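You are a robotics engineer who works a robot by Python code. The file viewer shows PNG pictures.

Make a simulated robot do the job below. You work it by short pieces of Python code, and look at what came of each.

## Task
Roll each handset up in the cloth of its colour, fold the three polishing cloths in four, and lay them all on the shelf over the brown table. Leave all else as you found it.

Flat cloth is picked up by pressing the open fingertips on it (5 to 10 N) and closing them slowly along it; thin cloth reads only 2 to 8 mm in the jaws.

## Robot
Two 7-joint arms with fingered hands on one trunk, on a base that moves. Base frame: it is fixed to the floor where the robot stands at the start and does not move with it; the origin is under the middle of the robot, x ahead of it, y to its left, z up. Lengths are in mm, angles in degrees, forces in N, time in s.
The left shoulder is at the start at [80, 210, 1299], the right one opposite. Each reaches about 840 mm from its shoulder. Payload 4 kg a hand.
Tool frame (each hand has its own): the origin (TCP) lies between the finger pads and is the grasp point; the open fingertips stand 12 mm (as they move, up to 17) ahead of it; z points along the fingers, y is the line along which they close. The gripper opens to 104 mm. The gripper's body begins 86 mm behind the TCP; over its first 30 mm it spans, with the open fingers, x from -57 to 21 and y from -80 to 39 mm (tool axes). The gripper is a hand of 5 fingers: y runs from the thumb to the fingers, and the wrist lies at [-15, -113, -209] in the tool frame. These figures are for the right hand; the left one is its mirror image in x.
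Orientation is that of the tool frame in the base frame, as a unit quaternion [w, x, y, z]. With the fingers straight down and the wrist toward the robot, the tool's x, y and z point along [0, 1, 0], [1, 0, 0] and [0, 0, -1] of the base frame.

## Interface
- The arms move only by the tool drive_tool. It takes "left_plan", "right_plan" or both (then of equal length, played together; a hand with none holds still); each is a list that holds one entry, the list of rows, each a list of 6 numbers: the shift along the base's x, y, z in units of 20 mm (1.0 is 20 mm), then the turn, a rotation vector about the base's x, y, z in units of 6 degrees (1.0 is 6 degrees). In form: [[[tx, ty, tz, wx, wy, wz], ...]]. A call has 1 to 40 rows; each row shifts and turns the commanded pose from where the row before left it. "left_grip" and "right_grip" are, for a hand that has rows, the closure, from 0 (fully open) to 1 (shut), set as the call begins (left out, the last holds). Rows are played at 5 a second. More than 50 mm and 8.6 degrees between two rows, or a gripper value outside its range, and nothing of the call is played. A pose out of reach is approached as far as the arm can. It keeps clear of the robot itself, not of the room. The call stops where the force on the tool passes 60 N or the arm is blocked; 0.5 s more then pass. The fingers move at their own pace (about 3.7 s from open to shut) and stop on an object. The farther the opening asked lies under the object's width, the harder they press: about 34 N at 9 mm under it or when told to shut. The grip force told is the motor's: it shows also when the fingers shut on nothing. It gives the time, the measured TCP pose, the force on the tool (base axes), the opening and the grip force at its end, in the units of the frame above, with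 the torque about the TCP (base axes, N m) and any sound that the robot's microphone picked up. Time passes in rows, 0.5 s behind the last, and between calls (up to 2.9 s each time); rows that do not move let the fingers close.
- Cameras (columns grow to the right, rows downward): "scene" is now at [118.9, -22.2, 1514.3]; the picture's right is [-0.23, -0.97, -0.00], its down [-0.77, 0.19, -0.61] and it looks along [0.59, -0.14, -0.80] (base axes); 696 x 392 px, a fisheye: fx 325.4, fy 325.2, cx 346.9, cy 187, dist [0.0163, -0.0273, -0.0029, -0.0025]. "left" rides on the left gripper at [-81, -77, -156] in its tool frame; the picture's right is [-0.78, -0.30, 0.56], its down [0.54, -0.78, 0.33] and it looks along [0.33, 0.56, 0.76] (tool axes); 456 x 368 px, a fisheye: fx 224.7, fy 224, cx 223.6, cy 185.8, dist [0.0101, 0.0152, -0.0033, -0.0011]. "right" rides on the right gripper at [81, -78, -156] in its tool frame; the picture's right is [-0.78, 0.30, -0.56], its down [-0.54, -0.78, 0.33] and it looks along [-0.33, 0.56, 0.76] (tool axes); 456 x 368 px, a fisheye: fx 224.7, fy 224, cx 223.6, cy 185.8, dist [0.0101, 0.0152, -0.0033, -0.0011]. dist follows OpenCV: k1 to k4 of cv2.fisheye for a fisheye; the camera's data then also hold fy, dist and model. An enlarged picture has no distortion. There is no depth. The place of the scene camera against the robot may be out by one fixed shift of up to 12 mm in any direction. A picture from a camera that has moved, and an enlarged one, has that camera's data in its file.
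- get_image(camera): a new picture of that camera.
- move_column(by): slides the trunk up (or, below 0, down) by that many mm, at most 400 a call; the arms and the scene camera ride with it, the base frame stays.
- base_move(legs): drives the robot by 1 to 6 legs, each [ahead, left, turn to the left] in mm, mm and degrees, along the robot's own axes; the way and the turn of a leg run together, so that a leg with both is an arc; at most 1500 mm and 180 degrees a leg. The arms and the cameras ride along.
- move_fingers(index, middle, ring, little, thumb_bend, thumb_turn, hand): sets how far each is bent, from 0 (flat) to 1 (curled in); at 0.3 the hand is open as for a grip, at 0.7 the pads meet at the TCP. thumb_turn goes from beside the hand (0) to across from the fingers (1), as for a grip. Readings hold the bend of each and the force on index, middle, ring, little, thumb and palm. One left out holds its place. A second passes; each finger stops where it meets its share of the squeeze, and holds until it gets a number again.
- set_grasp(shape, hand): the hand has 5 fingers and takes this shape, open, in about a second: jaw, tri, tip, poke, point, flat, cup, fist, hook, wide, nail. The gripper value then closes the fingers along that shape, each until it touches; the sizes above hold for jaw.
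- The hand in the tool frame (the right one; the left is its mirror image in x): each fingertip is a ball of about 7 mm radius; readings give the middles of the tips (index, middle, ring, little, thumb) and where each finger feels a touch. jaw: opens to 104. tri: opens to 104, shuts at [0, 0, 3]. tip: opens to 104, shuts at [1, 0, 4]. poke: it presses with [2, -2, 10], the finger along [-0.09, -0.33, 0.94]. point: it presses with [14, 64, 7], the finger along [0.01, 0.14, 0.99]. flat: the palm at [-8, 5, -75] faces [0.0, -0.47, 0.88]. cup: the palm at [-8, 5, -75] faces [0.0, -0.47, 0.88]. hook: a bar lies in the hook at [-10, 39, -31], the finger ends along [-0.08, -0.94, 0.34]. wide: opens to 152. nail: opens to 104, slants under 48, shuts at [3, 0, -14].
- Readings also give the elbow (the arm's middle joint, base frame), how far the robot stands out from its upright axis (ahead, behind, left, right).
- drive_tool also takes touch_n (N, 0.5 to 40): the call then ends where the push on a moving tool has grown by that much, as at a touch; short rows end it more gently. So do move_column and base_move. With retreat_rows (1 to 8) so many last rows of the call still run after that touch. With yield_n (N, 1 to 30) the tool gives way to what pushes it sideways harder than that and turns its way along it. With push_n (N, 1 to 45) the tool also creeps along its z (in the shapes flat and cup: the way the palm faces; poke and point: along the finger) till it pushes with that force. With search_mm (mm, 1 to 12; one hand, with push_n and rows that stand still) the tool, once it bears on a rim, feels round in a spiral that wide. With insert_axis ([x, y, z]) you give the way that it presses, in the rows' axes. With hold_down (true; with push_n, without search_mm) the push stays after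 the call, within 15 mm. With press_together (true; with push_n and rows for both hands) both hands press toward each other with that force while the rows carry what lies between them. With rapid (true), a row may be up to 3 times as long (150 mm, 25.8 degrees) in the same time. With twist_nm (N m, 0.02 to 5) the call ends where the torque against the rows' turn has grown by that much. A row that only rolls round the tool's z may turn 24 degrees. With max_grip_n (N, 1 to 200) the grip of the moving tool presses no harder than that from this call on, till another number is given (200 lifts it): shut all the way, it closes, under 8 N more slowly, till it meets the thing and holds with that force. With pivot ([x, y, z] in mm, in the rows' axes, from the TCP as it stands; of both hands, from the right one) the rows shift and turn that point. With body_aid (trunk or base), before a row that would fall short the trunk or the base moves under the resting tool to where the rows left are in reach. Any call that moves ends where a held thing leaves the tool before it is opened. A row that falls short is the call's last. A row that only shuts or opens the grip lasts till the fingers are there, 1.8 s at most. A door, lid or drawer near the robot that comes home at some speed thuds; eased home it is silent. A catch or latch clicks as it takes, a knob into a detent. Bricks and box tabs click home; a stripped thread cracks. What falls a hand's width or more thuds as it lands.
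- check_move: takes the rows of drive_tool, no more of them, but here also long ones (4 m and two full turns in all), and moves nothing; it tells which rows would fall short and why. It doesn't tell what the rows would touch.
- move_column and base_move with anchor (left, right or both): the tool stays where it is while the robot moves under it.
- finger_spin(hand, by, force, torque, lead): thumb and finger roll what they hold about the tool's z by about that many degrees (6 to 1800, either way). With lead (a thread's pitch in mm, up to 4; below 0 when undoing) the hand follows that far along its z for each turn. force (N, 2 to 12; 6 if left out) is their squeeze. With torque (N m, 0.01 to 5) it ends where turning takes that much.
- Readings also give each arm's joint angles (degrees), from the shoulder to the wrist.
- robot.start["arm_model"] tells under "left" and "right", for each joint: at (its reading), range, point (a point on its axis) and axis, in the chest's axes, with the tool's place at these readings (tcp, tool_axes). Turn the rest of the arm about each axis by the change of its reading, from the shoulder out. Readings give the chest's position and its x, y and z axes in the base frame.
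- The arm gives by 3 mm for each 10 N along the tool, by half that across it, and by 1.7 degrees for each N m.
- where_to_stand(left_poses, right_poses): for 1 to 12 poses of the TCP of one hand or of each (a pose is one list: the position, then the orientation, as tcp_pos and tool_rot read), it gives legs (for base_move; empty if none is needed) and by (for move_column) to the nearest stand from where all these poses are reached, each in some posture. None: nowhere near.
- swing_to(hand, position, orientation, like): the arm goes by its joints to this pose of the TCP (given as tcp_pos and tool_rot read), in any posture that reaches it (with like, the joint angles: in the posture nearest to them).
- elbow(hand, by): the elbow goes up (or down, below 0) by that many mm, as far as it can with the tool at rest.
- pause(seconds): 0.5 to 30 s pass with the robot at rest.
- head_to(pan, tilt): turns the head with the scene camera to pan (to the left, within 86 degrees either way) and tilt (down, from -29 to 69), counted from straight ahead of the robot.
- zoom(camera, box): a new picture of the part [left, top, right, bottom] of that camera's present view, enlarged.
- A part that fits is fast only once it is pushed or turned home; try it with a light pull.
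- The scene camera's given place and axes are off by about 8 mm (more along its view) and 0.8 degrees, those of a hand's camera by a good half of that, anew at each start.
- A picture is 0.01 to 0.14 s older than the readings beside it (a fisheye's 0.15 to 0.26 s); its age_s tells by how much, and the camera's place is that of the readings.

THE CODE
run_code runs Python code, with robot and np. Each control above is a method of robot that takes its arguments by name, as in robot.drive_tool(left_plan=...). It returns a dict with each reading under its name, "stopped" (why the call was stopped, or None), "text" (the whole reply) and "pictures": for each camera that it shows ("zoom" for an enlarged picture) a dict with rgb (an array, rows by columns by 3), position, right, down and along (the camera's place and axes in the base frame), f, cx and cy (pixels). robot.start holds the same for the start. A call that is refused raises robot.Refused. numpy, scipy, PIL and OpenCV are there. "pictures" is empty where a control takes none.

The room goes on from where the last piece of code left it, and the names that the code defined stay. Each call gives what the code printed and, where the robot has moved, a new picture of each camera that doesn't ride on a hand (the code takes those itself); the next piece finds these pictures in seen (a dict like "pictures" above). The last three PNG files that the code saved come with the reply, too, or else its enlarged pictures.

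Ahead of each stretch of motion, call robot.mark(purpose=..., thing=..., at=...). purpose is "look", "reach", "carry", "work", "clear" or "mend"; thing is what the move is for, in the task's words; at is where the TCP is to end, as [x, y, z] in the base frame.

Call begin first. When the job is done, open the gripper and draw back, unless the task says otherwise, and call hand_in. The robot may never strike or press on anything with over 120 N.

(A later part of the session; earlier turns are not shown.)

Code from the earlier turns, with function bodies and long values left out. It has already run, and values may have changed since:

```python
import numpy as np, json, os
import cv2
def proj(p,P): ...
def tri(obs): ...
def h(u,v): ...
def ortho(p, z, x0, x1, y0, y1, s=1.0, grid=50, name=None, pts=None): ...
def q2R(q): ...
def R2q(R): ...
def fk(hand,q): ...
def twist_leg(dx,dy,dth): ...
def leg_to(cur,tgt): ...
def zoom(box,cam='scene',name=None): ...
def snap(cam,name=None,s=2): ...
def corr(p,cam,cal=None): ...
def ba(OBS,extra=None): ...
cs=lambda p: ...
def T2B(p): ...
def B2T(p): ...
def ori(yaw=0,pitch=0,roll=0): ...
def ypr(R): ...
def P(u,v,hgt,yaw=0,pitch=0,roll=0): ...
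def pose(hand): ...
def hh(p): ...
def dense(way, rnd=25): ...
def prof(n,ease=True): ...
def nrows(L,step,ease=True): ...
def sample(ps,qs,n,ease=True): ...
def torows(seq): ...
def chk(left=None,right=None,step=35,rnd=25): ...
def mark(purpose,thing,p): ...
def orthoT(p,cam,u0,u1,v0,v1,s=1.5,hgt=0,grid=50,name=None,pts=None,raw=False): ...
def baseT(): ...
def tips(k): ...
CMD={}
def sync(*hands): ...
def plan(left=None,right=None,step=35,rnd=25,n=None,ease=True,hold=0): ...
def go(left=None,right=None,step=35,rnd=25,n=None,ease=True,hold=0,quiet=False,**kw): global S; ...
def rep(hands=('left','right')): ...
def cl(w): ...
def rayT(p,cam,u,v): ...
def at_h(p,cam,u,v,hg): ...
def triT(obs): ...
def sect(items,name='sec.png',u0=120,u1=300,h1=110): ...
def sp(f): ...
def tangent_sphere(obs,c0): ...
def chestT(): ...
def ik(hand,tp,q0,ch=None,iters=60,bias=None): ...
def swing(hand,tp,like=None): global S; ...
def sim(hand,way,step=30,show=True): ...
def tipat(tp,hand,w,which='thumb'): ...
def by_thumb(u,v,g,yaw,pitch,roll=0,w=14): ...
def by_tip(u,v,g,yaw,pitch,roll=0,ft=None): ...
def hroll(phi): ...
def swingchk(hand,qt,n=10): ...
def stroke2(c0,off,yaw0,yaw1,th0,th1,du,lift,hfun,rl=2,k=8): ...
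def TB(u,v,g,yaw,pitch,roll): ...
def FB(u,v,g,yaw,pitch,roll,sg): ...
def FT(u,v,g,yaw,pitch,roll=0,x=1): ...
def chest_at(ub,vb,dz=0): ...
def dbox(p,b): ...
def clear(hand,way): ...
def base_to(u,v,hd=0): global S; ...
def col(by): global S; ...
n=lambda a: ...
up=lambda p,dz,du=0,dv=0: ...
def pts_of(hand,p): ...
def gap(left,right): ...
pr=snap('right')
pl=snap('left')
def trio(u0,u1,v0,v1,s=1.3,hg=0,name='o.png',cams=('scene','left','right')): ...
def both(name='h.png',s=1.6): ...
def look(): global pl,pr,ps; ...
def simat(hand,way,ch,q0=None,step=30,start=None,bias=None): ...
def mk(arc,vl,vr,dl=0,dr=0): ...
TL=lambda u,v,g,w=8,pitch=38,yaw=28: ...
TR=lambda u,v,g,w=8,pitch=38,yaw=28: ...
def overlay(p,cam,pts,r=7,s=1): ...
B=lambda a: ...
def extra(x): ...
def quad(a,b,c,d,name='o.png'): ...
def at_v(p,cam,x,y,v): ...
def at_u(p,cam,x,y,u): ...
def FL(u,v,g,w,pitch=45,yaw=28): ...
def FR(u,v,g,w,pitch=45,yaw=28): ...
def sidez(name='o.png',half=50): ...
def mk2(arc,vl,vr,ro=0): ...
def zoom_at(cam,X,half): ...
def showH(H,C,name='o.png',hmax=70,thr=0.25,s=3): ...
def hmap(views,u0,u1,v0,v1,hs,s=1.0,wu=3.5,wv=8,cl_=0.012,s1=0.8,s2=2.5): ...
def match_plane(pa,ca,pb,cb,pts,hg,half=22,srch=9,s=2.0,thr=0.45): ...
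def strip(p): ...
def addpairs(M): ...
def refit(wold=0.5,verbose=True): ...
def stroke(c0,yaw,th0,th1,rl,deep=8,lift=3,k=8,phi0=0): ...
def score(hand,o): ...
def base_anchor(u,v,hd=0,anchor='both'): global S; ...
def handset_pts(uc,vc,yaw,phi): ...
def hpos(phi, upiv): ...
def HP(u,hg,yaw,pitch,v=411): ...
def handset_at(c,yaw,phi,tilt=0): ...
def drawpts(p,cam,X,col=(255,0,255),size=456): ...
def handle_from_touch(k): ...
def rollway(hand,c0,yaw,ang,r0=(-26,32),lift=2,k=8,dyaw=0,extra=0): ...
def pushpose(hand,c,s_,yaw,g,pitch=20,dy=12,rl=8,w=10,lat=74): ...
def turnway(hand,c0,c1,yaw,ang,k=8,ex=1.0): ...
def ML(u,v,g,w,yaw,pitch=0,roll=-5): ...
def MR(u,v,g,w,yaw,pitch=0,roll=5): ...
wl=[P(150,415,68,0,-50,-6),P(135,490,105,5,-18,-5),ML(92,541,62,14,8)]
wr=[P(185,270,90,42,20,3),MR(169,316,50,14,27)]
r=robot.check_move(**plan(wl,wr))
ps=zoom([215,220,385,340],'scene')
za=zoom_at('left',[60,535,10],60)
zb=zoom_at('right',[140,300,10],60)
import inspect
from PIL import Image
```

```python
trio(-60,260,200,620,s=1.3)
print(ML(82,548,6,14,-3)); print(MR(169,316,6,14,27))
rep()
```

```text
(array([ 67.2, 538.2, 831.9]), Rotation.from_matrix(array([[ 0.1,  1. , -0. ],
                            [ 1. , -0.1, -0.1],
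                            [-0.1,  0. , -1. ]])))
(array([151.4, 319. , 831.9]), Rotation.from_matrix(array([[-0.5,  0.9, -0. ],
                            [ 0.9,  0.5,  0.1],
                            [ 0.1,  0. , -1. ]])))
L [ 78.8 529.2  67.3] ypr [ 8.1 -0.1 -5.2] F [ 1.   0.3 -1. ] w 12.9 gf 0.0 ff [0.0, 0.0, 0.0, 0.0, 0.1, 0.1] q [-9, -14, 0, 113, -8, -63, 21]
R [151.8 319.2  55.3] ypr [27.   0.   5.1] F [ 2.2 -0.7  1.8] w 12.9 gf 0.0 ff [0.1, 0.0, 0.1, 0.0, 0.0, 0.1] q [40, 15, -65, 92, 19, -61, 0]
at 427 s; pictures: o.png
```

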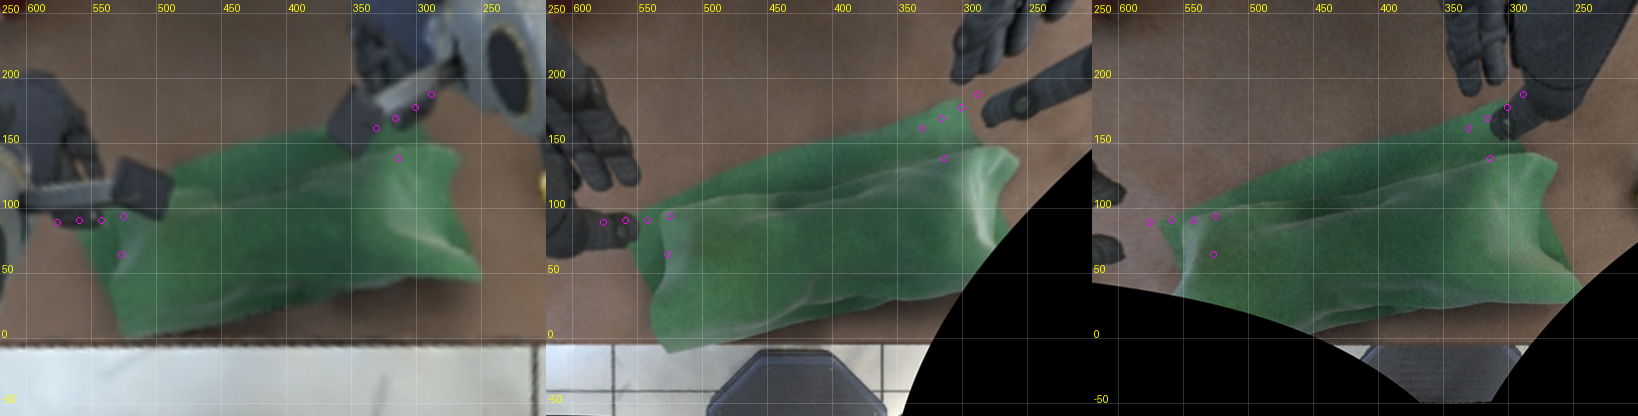

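```python
L1=ML(82,549,6,14,-3); R1=MR(170,316,6,14,27)
mark('mend','green cloth',L1)
go(left=[up(L1,30,2,2),up(L1,3)],right=[up(R1,25,3,0),up(R1,3)],step=20,hold=1)
go(left=[L1],right=[R1],n=1,hold=2)
look(); both()
```

```text
L [ 66.6 539.5  13.8] ypr [-2.8 -0.1 -5.2] F [ 0.3 -0.9  0.6] w 12.9 gf 0.0 ff [0.0, 0.0, 0.0, 0.0, 0.1, 0.1] q [-10, -17, 6, 105, 7, -51, 1]
R [152.  319.   14.5] ypr [27.   0.   5.1] F [ 0.3 -1.6  3.4] w 12.9 gf 0.1 ff [0.1, 0.1, 0.0, 0.1, 0.1, 0.0] q [41, 13, -67, 85, 19, -54, -2]
L [ 66.3 539.1  12.1] ypr [-2.7  0.  -5.2] F [0.1 0.6 3.5] w 12.9 gf 0.1 ff [0.1, 0.1, 0.0, 0.1, 0.1, 0.0] q [-10, -17, 6, 105, 6, -50, 1]
R [152.6 319.2  12.6] ypr [27.   0.2  5. ] F [-0.9  0.2  5.1] w 13.3 gf 0.2 ff [0.0, 0.0, 0.0, 0.0, 0.0, 0.0] q [41, 13, -67, 85, 19, -53, -3]
at 430 s; pictures: scene, h.png
```

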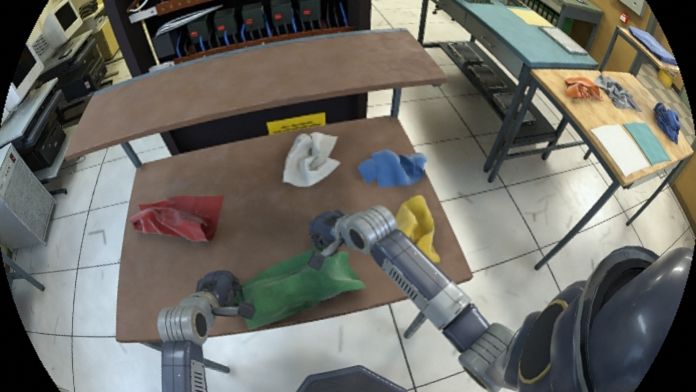

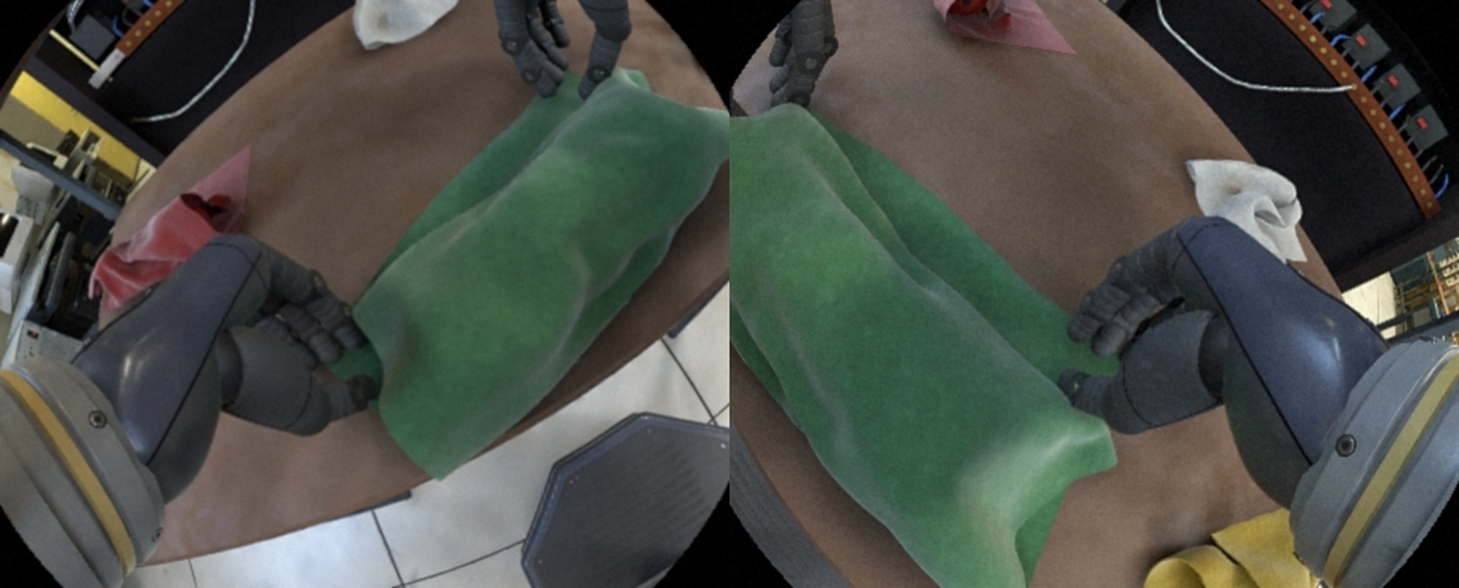

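```python
def dragLR(t,g=5.0):
    c0=np.array([126,432.5]); c1=np.array([308,400.5]); a0=np.degrees(np.arctan2(88,233)); a=np.radians(a0+(0.9-a0)*t)
    c=c0+(c1-c0)*t; e=np.array([np.sin(a),-np.cos(a)])*124.5
    l=c-e; r=c+e
    return ML(l[0],l[1],g,14,-3-9*t), MR(r[0],r[1],g+0.3,14,27-17*t)
print([np.round(hh(p),1) if False else None for p in dragLR(0)])
W=[dragLR(t) for t in (0.0,0.2,0.4)]
mark('mend','green cloth',dragLR(1)[0])
go(left=[w[0] for w in W],right=[w[1] for w in W],step=18)
look(); both()
```

```text
[None, None]
L [155.2 532.3  11.9] ypr [-6.5 -0.1 -4.8] F [-0.6 -0.9  3.2] w 12.9 gf 0.2 ff [0.1, 0.0, 0.1, 0.0, 0.0, 0.0] q [-9, 1, 9, 90, 9, -55, -7]
R [209.6 303.7  12.6] ypr [20.4  0.3  4.9] F [-2.6 -1.3  3.1] w 14.1 gf 0.0 ff [0.0, 0.0, 0.1, 0.1, 0.1, 0.0] q [31, 24, -61, 75, 20, -50, 9]
at 432 s; pictures: scene, h.png
```

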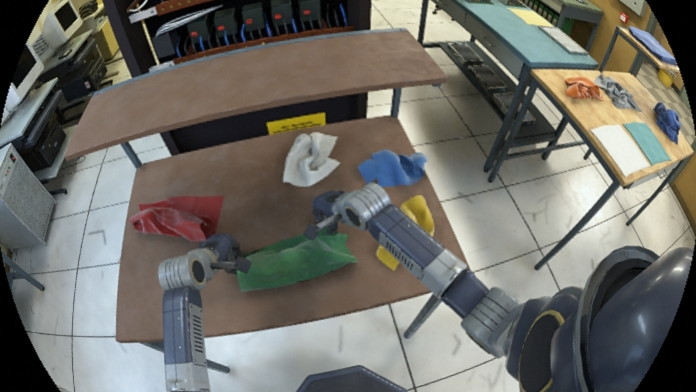

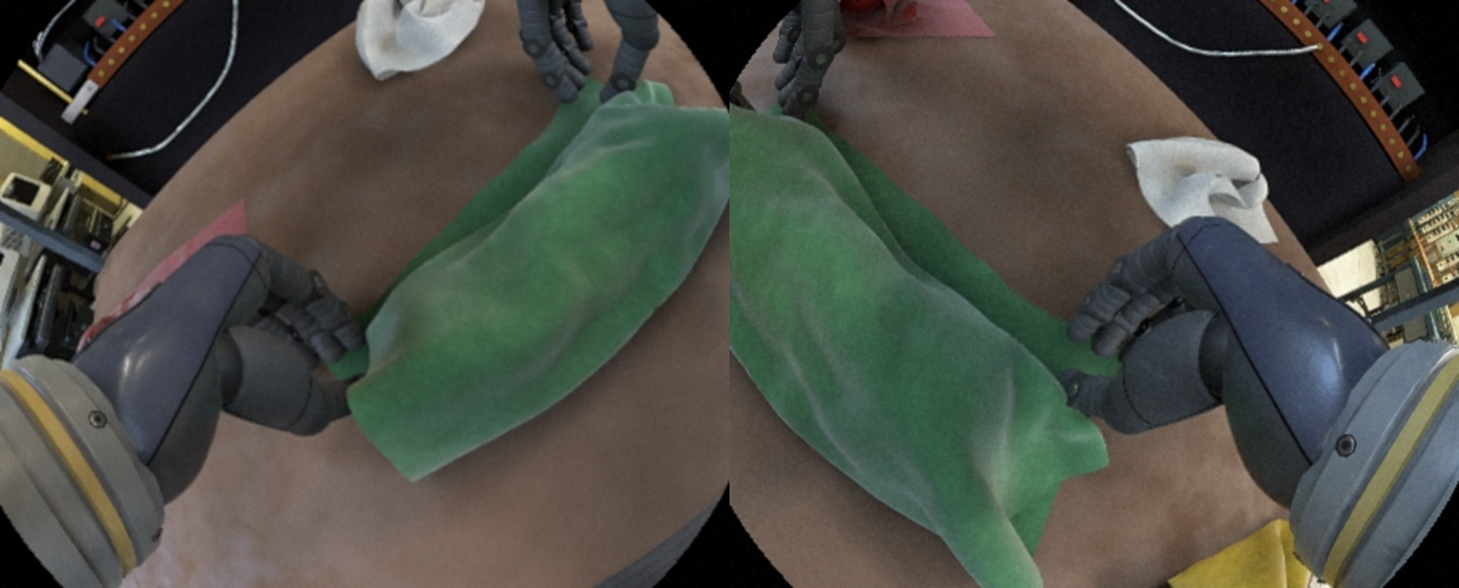

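```python
W=[dragLR(t,4.7) for t in (0.6,0.8,1.0)]
go(left=[w[0] for w in W],right=[w[1] for w in W],step=20)
look(); both(); trio(100,400,200,620,s=1.3)
```

```text
L [289.5 517.7  12.2] ypr [-11.9  -0.2  -5. ] F [-1.1 -0.3  4.1] w 13.7 gf 0.0 ff [0.0, 0.0, 0.1, 0.0, 0.0, 0.0] q [-6, 28, 8, 59, 11, -52, -17]
R [293.7 284.1  13.1] ypr [10.1  0.3  4.9] F [-2.8  1.2  3.5] w 14.1 gf 0.0 ff [0.0, 0.1, 0.0, 0.0, 0.1, 0.0] q [18, 37, -55, 57, 22, -44, 21]
at 434 s; pictures: scene, h.png, o.png
```

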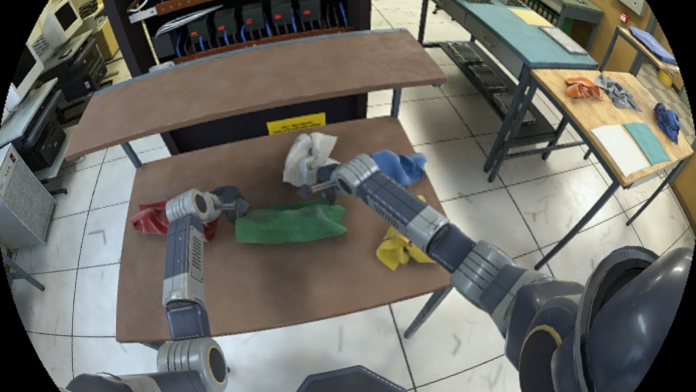

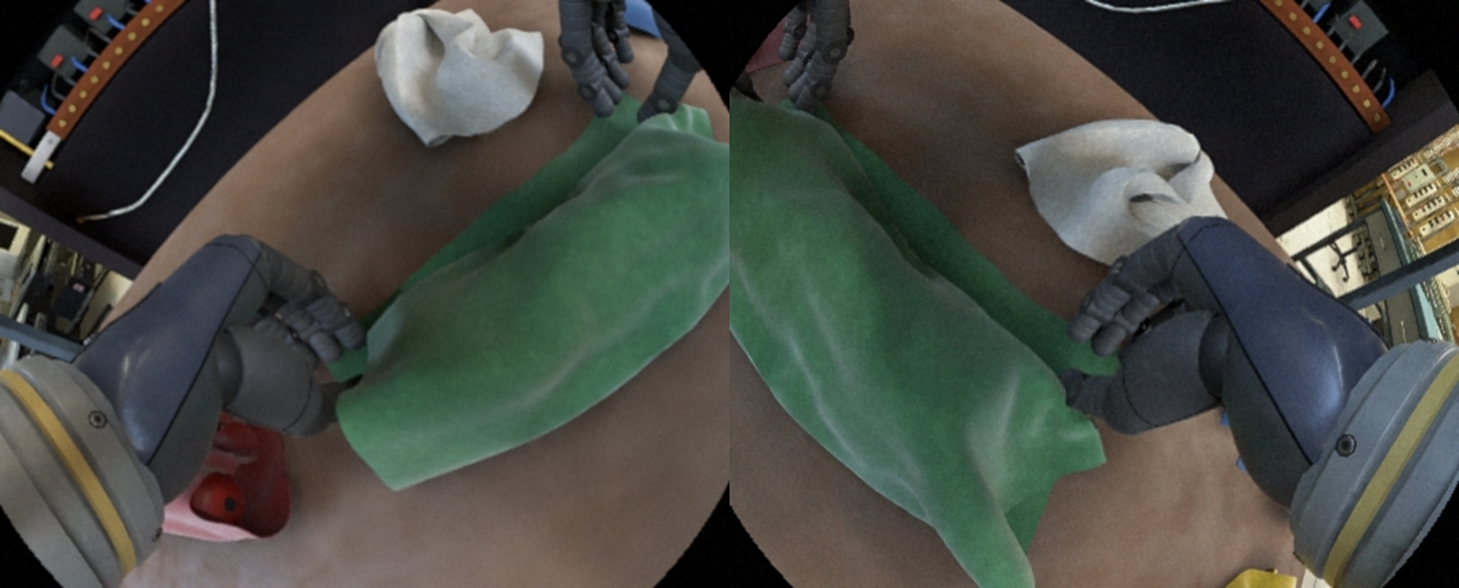

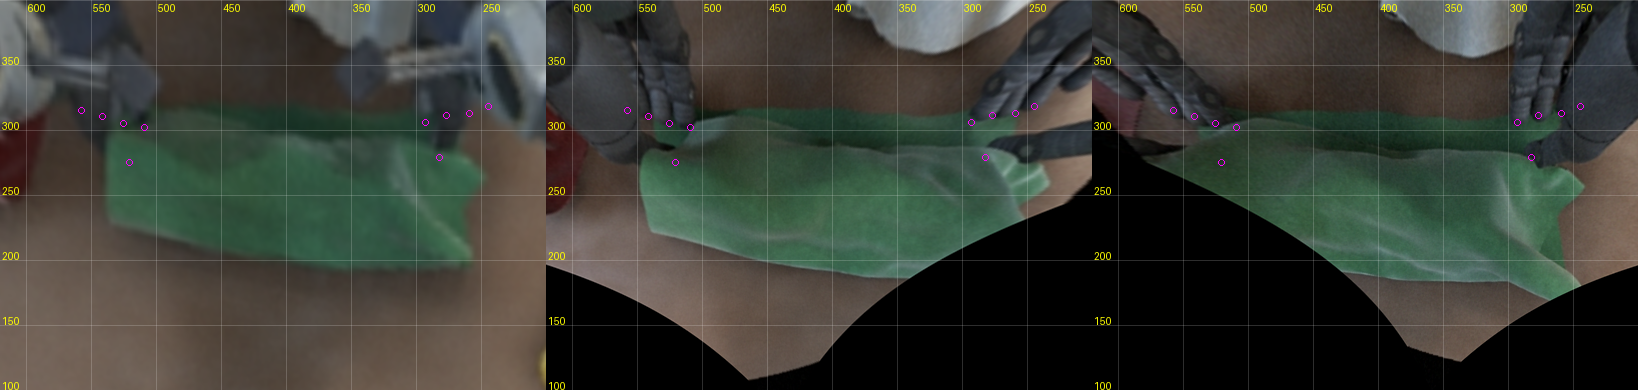

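```python
a=robot.zoom(camera='left',box=[165,170,285,290])['pictures']['zoom']['rgb']
b=robot.zoom(camera='right',box=[171,170,291,290])['pictures']['zoom']['rgb']
c=robot.zoom(camera='left',box=[336,20,456,140])['pictures']['zoom']['rgb']
d=robot.zoom(camera='right',box=[0,20,120,140])['pictures']['zoom']['rgb']
print(a.shape)
Image.fromarray(np.vstack([np.hstack([a,b]),np.hstack([d,c])])).save('q.png')
e=robot.zoom(camera='scene',box=[200,170,370,270])['pictures']['zoom']['rgb']
Image.fromarray(e).save('e.png')
```

```text
(456, 456, 3)
at 434 s; pictures: q.png, e.png
```

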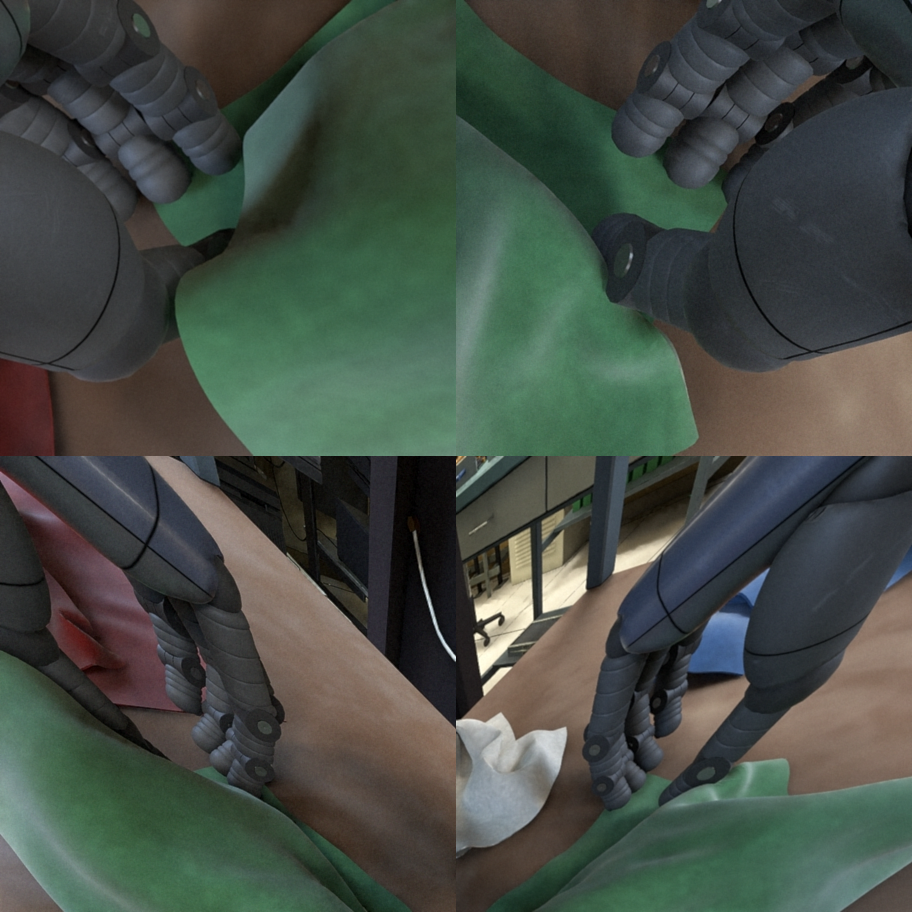

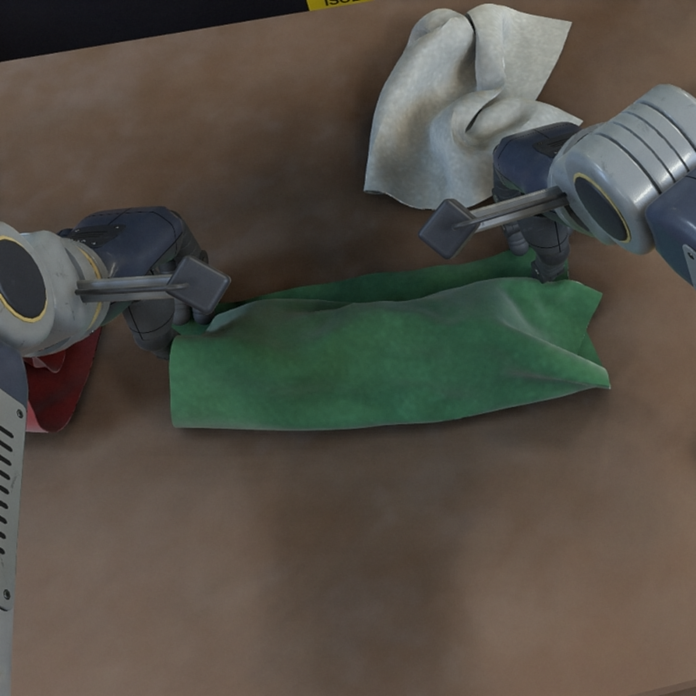

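```python
zl=robot.zoom(camera='left',box=[220,60,456,296])['pictures']['zoom']
zr=robot.zoom(camera='right',box=[0,60,236,296])['pictures']['zoom']
hs=np.arange(0,66,1.5)
H,C,sc=hmap([(zl,'left'),(zr,'right')],180,330,280,530,hs)
ims=[]
for v in (490,460,430,400,370,340,310):
    j=int(530-v); sl=sc[:,:,max(j-6,0):j+6].mean(2)  # h,u
    im=np.clip(sl[::-1,::-1]*300,0,255).astype(np.uint8)
    im=cv2.resize(im,(150*3,66*3),interpolation=cv2.INTER_LINEAR); im=cv2.cvtColor(im,cv2.COLOR_GRAY2RGB)
    for u in range(180,330,20): cv2.line(im,((u-180)*3,0),((u-180)*3,198),(90,90,0),1); cv2.putText(im,str(u),((u-180)*3+2,10),0,0.35,(255,255,0))
    for g in range(0,66,20): cv2.line(im,(0,198-g*3),(450,198-g*3),(90,90,0),1)
    cv2.putText(im,'v=%d'%v,(380,30),0,0.5,(0,255,255)); ims.append(im)
ims.append(np.zeros_like(ims[0])); ims.append(np.zeros_like(ims[0]))
Image.fromarray(np.vstack([np.hstack(ims[i*3:i*3+3]) for i in range(3)])).save('o.png')
Image.fromarray(np.hstack([zl['rgb'],zr['rgb']])).save('q.png')
```

```text
at 434 s; pictures: o.png, q.png
```

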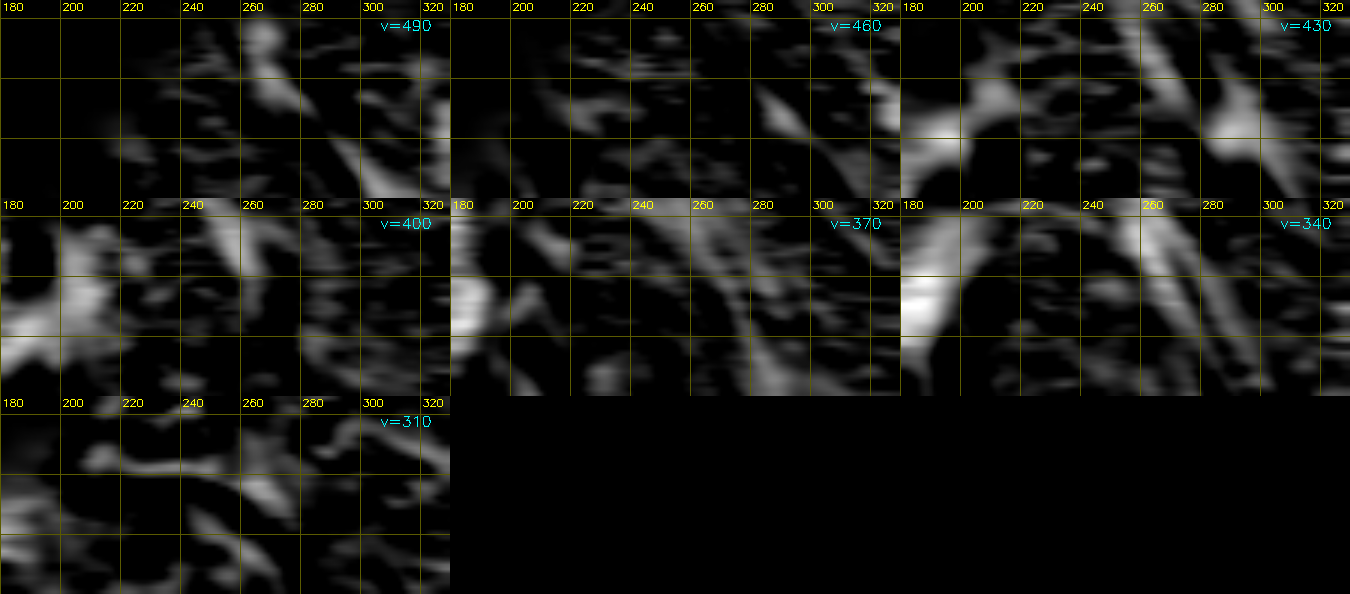

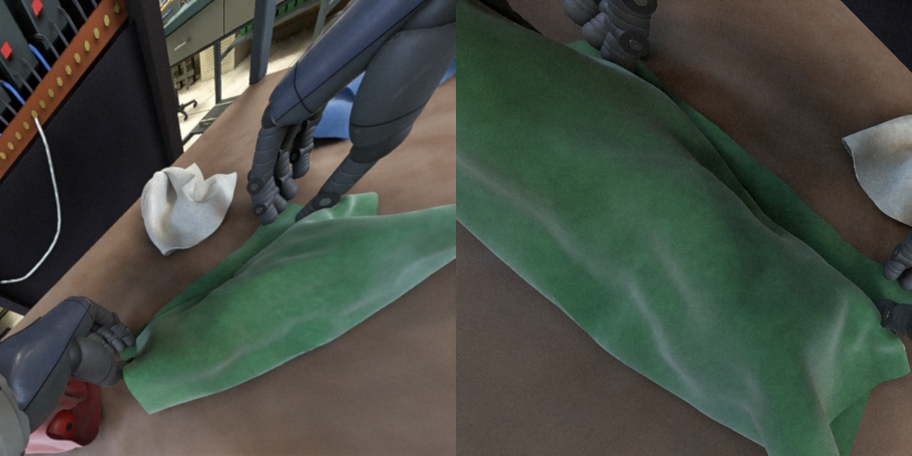

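```python
za=zoom([165,150,305,290],'left'); zb=zoom([151,150,291,290],'right')
pts=list(tips('left'))+list(tips('right'))
Image.fromarray(np.hstack([np.array(orthoT(za,'left',240,340,470,570,s=5,hgt=1,grid=10,pts=pts)),np.array(orthoT(zb,'right',240,340,230,330,s=5,hgt=1,grid=10,pts=pts))])).save('o.png')
print(np.round(pts,1))
```

```text
[[301.9 508.6   8.6]
 [305.2 525.3   7.8]
 [310.7 541.3  10. ]
 [314.9 557.7  19.8]
 [274.8 520.1   9.3]
 [305.8 292.4   9.8]
 [311.4 276.3   8.1]
 [313.  258.9  10.6]
 [318.3 243.9  21.3]
 [279.2 282.3  10.1]]
at 434 s; pictures: o.png
```

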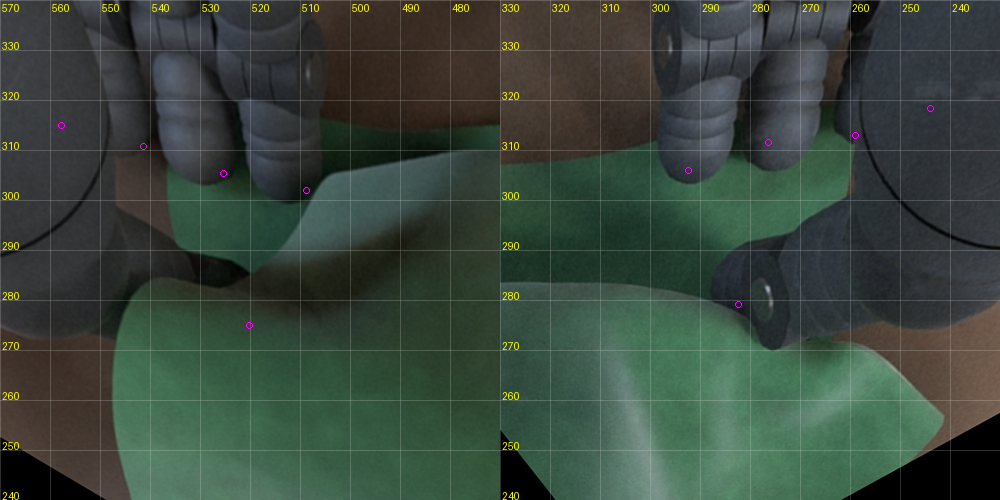

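```python
L2=ML(304,521,8.3,46,-8); R2=MR(304,277,8.6,46,9)
mark('mend','green cloth',L2)
go(left=[up(CMD['left'],3.5)],right=[up(CMD['right'],3.5)],n=1,quiet=True)
go(left=[L2],right=[R2],n=6,ease=False,left_grip=0.56,right_grip=0.56)
look(); sidez('q.png',60); print(np.round(list(tips('left'))+list(tips('right')),1))
```

```text
L [271.9 515.1  13. ] ypr [-7.9 -0.1 -5.1] F [ 0.4  0.1 -0.6] w 45.6 gf 0.0 ff [0.0, 0.0, 0.0, 0.1, 0.0, 0.0] q [-8, 23, 9, 65, 8, -52, -10]
R [272.1 282.3  13.5] ypr [8.9 0.  5. ] F [1.7 0.4 1.6] w 45.6 gf 0.1 ff [0.0, 0.1, 0.1, 0.0, 0.1, 0.0] q [21, 33, -56, 63, 18, -47, 23]
[[300.8 504.9   9.6]
 [302.7 522.    8.5]
 [306.8 537.5  10.3]
 [309.6 554.2  20.9]
 [242.5 518.9  10.1]
 [301.2 293.3  10.3]
 [303.6 276.4   8.4]
 [305.4 258.9  10.6]
 [310.5 243.8  21.3]
 [241.2 278.   10.2]]
at 437 s; pictures: scene, q.png
```

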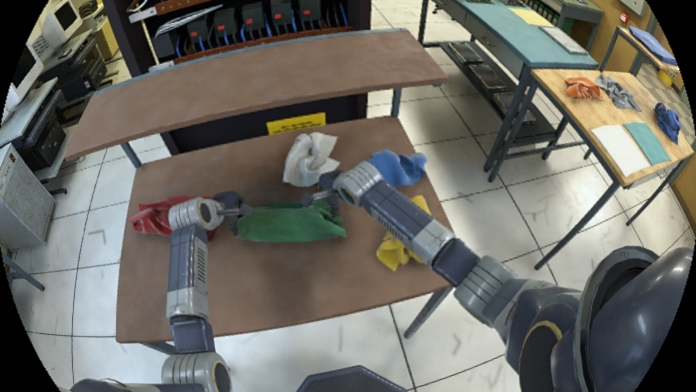

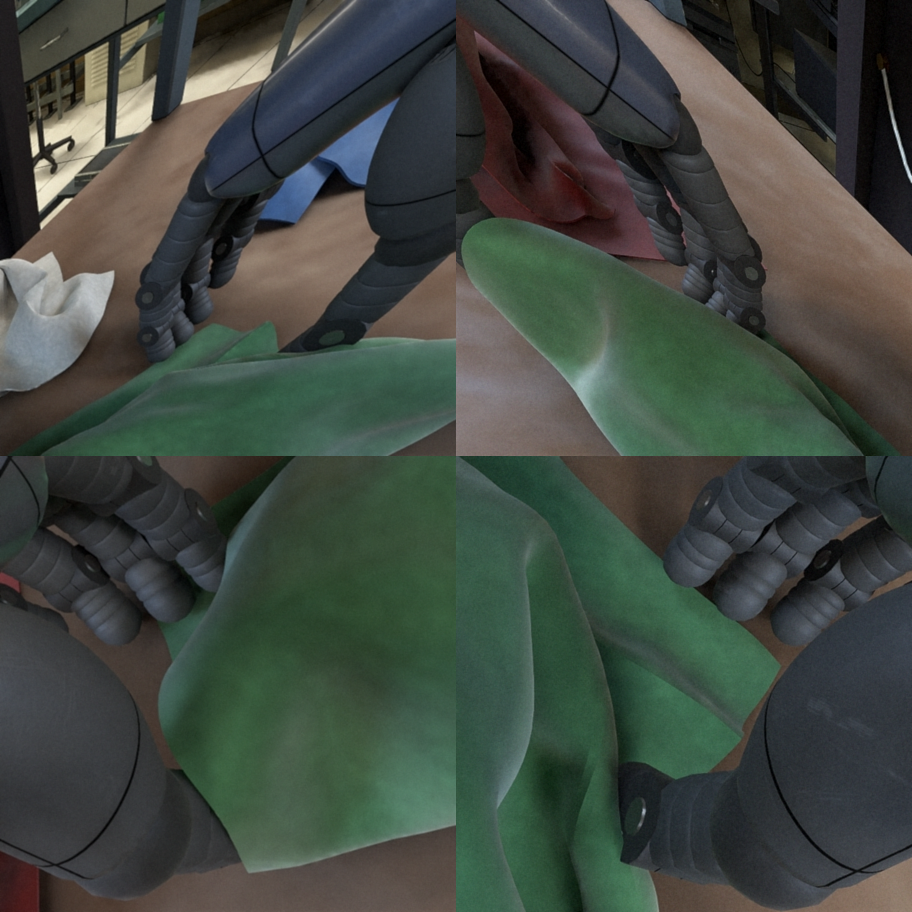

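```python
za=zoom([140,130,320,310],'left'); zb=zoom([136,130,316,310],'right')
pts=list(tips('left'))+list(tips('right'))
Image.fromarray(np.hstack([np.array(orthoT(za,'left',210,340,450,570,s=4.5,hgt=1,grid=10,pts=pts)),np.array(orthoT(zb,'right',210,340,230,350,s=4.5,hgt=1,grid=10,pts=pts))])).save('o.png')
both()
e=zoom([200,170,370,270],'scene'); Image.fromarray(e['rgb']).save('e.png')
```

```text
at 437 s; pictures: o.png, h.png, e.png
```

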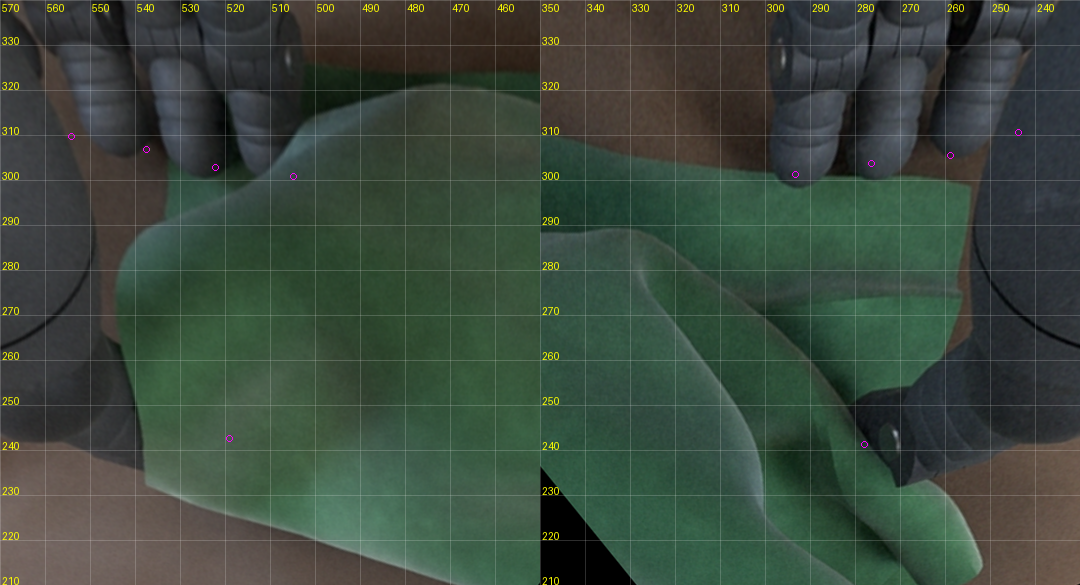

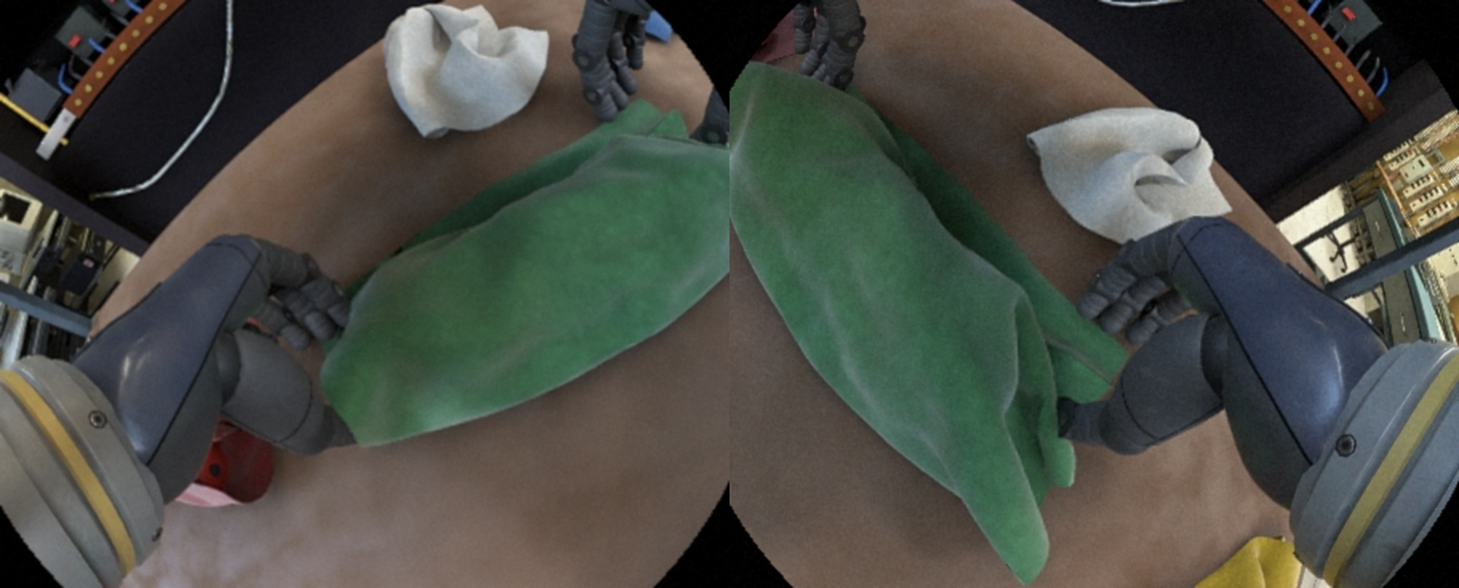

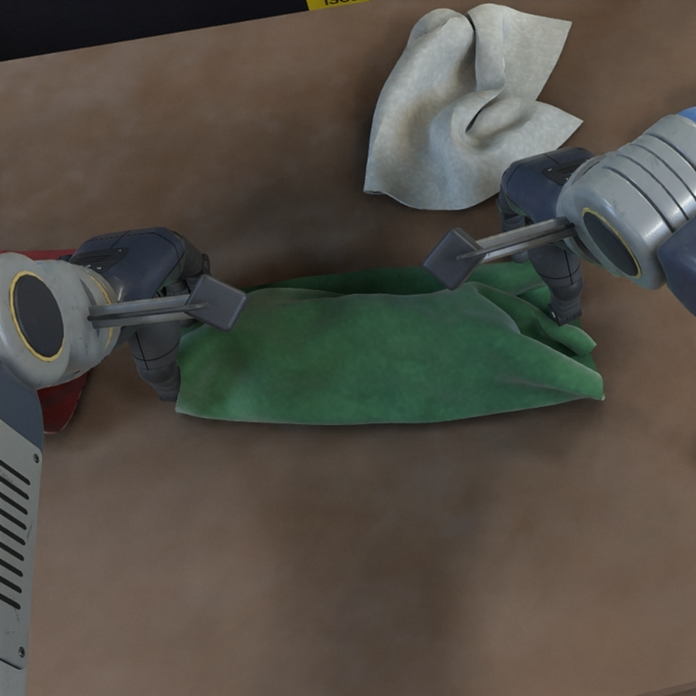

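```python
def by_th(hand,u,v,g,w,yaw,pitch,roll): return by_tip(u,v,g,yaw,pitch,roll,[0,-(w/2+8),2.5])
Ra=by_th('right',241.5,278,9.8,44,9,6,5); Rb=by_th('right',241.5,278,9.8,33,9,6,5); Rc=MR(290,275.5,5.2,33,9)
La=up(CMD['left'],5,0,22); Lb=ML(312,540,42,30,-4); Lc=ML(319,512,34,6,0)
print(hh(Rb[0]),hh(Rc[0]))
go(left=[La],right=[Ra],n=2,quiet=True)
go(left=[Lb,Lc],right=[Rb,up(Rc,4)],n=7,left_grip=0.94,right_grip=1-33/104)
look(); both(); print(np.round(list(tips('left'))+list(tips('right')),1))
za=zoom([140,130,320,310],'left'); zb=zoom([136,130,316,310],'right')
pts=list(tips('left'))+list(tips('right'))
Image.fromarray(np.hstack([np.array(orthoT(za,'left',210,340,450,570,s=4.5,hgt=1,grid=10,pts=pts)),np.array(orthoT(zb,'right',210,340,230,350,s=4.5,hgt=1,grid=10,pts=pts))])).save('o.png')
```

```text
[265.3 281.6  14.8] [264.8 282.3  10.1]
L [308.3 501.3  39. ] ypr [-0.  -0.2 -5.3] F [ 0.7 -1.1  0. ] w 6.8 gf 0.0 ff [0.1, 0.0, 0.1, 0.0, 0.1, 0.0] q [-11, 30, 9, 60, -2, -53, 4]
R [264.6 282.3  14.3] ypr [8.9 0.3 5. ] F [-1.8  0.   2.3] w 23.9 gf 0.3 ff [0.0, 0.1, 0.0, 0.1, 0.0, 0.0] q [23, 31, -56, 66, 16, -48, 23]
[[318.  494.8  35.6]
 [318.2 511.1  33.9]
 [319.5 528.5  36.1]
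 [320.9 545.5  46.7]
 [297.7 501.2  36.5]
 [280.5 290.7  12.7]
 [283.8 275.4   9.7]
 [281.9 257.4  11.7]
 [286.1 241.5  22.9]
 [247.4 280.3  11.9]]
at 439 s; pictures: scene, h.png, o.png
```

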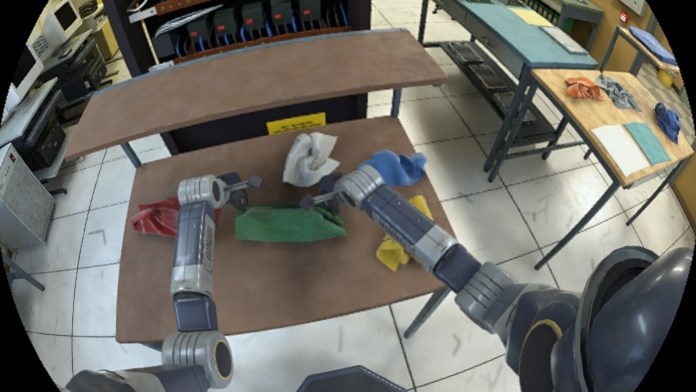

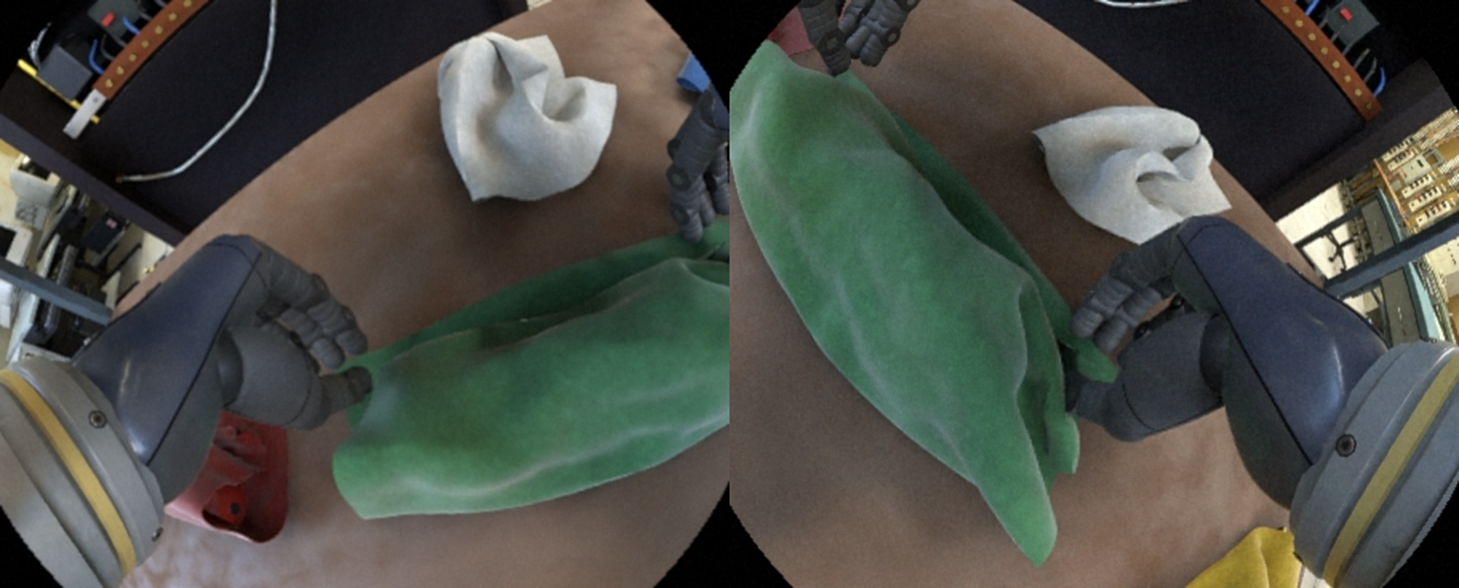

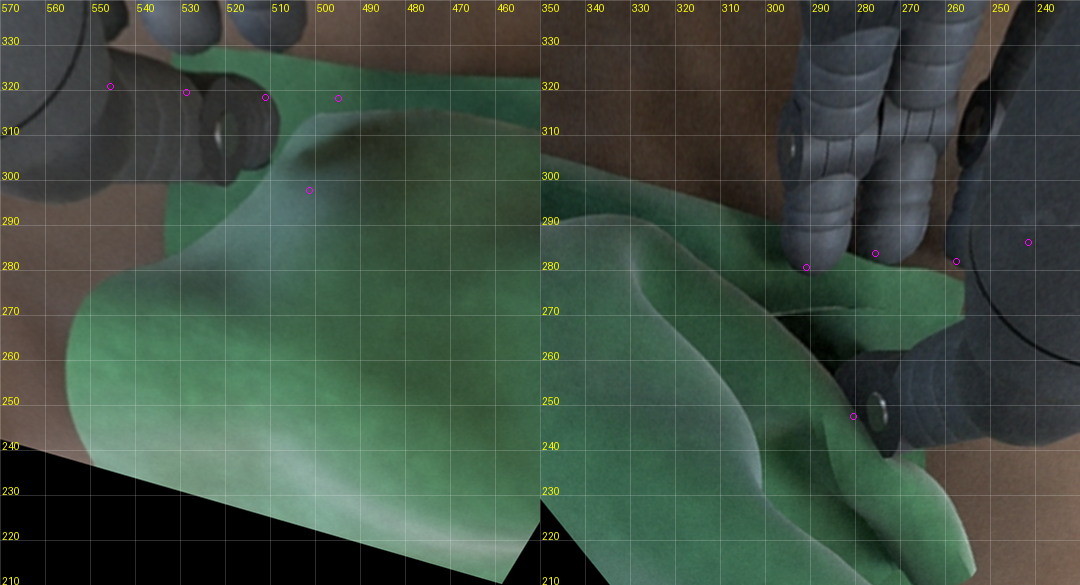

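```python
sidez('q.png',45); rep()
```

```text
L [308.3 501.3  39. ] ypr [-0.  -0.2 -5.3] F [ 0.7 -1.1  0. ] w 6.8 gf 0.0 ff [0.1, 0.0, 0.1, 0.0, 0.1, 0.0] q [-11, 30, 9, 60, -2, -53, 4]
R [264.6 282.3  14.3] ypr [8.9 0.3 5. ] F [-1.8  0.   2.3] w 23.9 gf 0.3 ff [0.0, 0.1, 0.0, 0.1, 0.0, 0.0] q [23, 31, -56, 66, 16, -48, 23]
at 439 s; pictures: q.png
```

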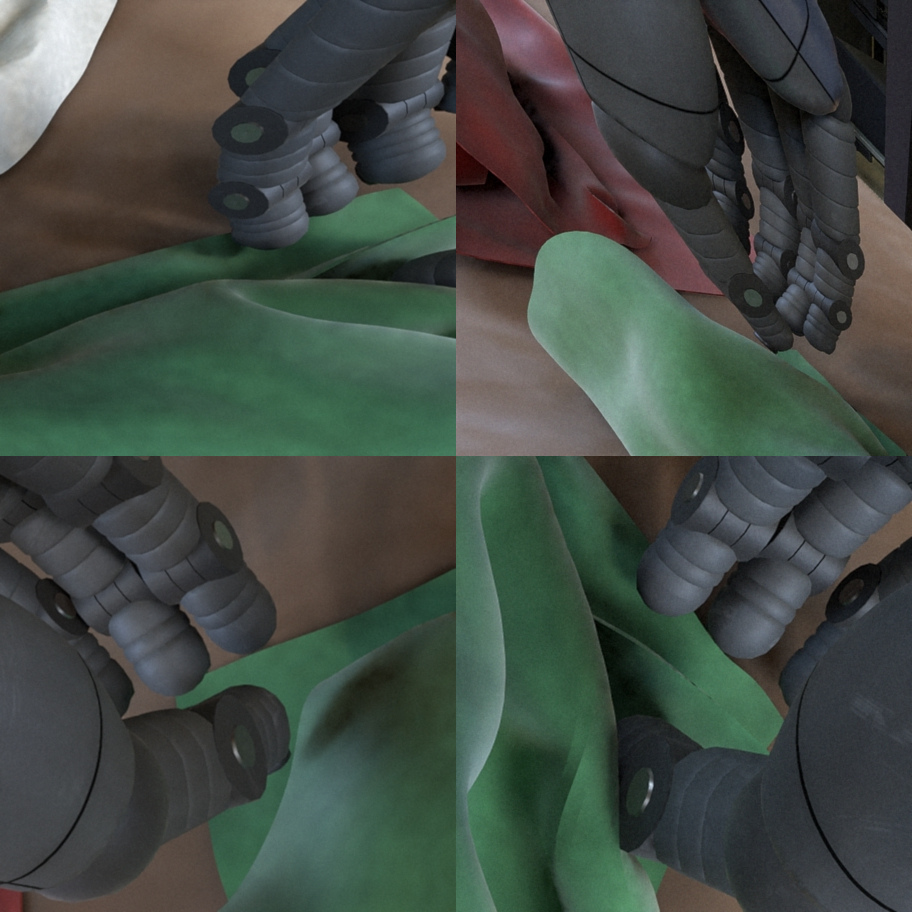

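```python
Ra=up(CMD['right'],6); Rb=up(CMD['right'],6,-8,0); Rc=MR(275.5,274.5,5.2,24,9)
La=ML(326,518,13,6.8,0); Lb=ML(318,518,12,6.8,0); Lc=ML(318,518,5.2,6.8,0)
go(left=[La,Lb,Lc],right=[Ra,Rb,Rc],n=6,rnd=4,hold=1)
Ld=ML(318,518,5.2,42,0)
go(left=[Ld],n=6,ease=False,left_grip=1-42/104)
look(); sidez('q.png',55); print(np.round(list(tips('left'))+list(tips('right')),1)); rep()
```

```text
L [307.2 507.9  11.8] ypr [ 0.   0.  -5.3] F [-0.1 -0.6  2.8] w 7.2 gf 0.2 ff [0.1, 0.0, 0.0, 0.1, 0.0, 0.0] q [-10, 30, 9, 56, -1, -48, 3]
R [255.3 282.1  12.4] ypr [8.9 0.1 5.2] F [1.1 0.7 7.2] w 16.0 gf 0.5 ff [0.1, 0.0, 0.0, 0.0, 0.0, 0.1] q [24, 29, -56, 67, 15, -48, 22]
L [289.8 507.6  11.4] ypr [-0.1  0.1 -5.3] F [0.7 0.4 2.5] w 29.6 gf 4.6 ff [0.0, 0.1, 0.0, 0.0, 0.1, 0.0] q [-11, 26, 9, 61, -1, -50, 4]
[[306.2 501.3   9.4]
 [317.9 518.    7.4]
 [312.8 534.5   8.5]
 [314.  551.2  19.4]
 [282.7 506.7  13.3]
 [267.1 291.1   8.8]
 [268.6 273.6   8.2]
 [267.5 256.5   9.1]
 [272.5 240.7  20. ]
 [241.3 280.8   8.9]]
L [289.8 507.6  11.4] ypr [-0.1  0.1 -5.3] F [0.7 0.4 2.5] w 29.6 gf 4.6 ff [0.0, 0.1, 0.0, 0.0, 0.1, 0.0] q [-11, 26, 9, 61, -1, -50, 4]
R [255.5 282.3  12.3] ypr [8.9 0.1 5.2] F [1.2 1.3 6.3] w 11.8 gf 0.8 ff [0.0, 0.0, 0.0, 0.0, 0.0, 0.0] q [24, 29, -56, 67, 15, -48, 22]
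at 443 s; pictures: scene, q.png
```

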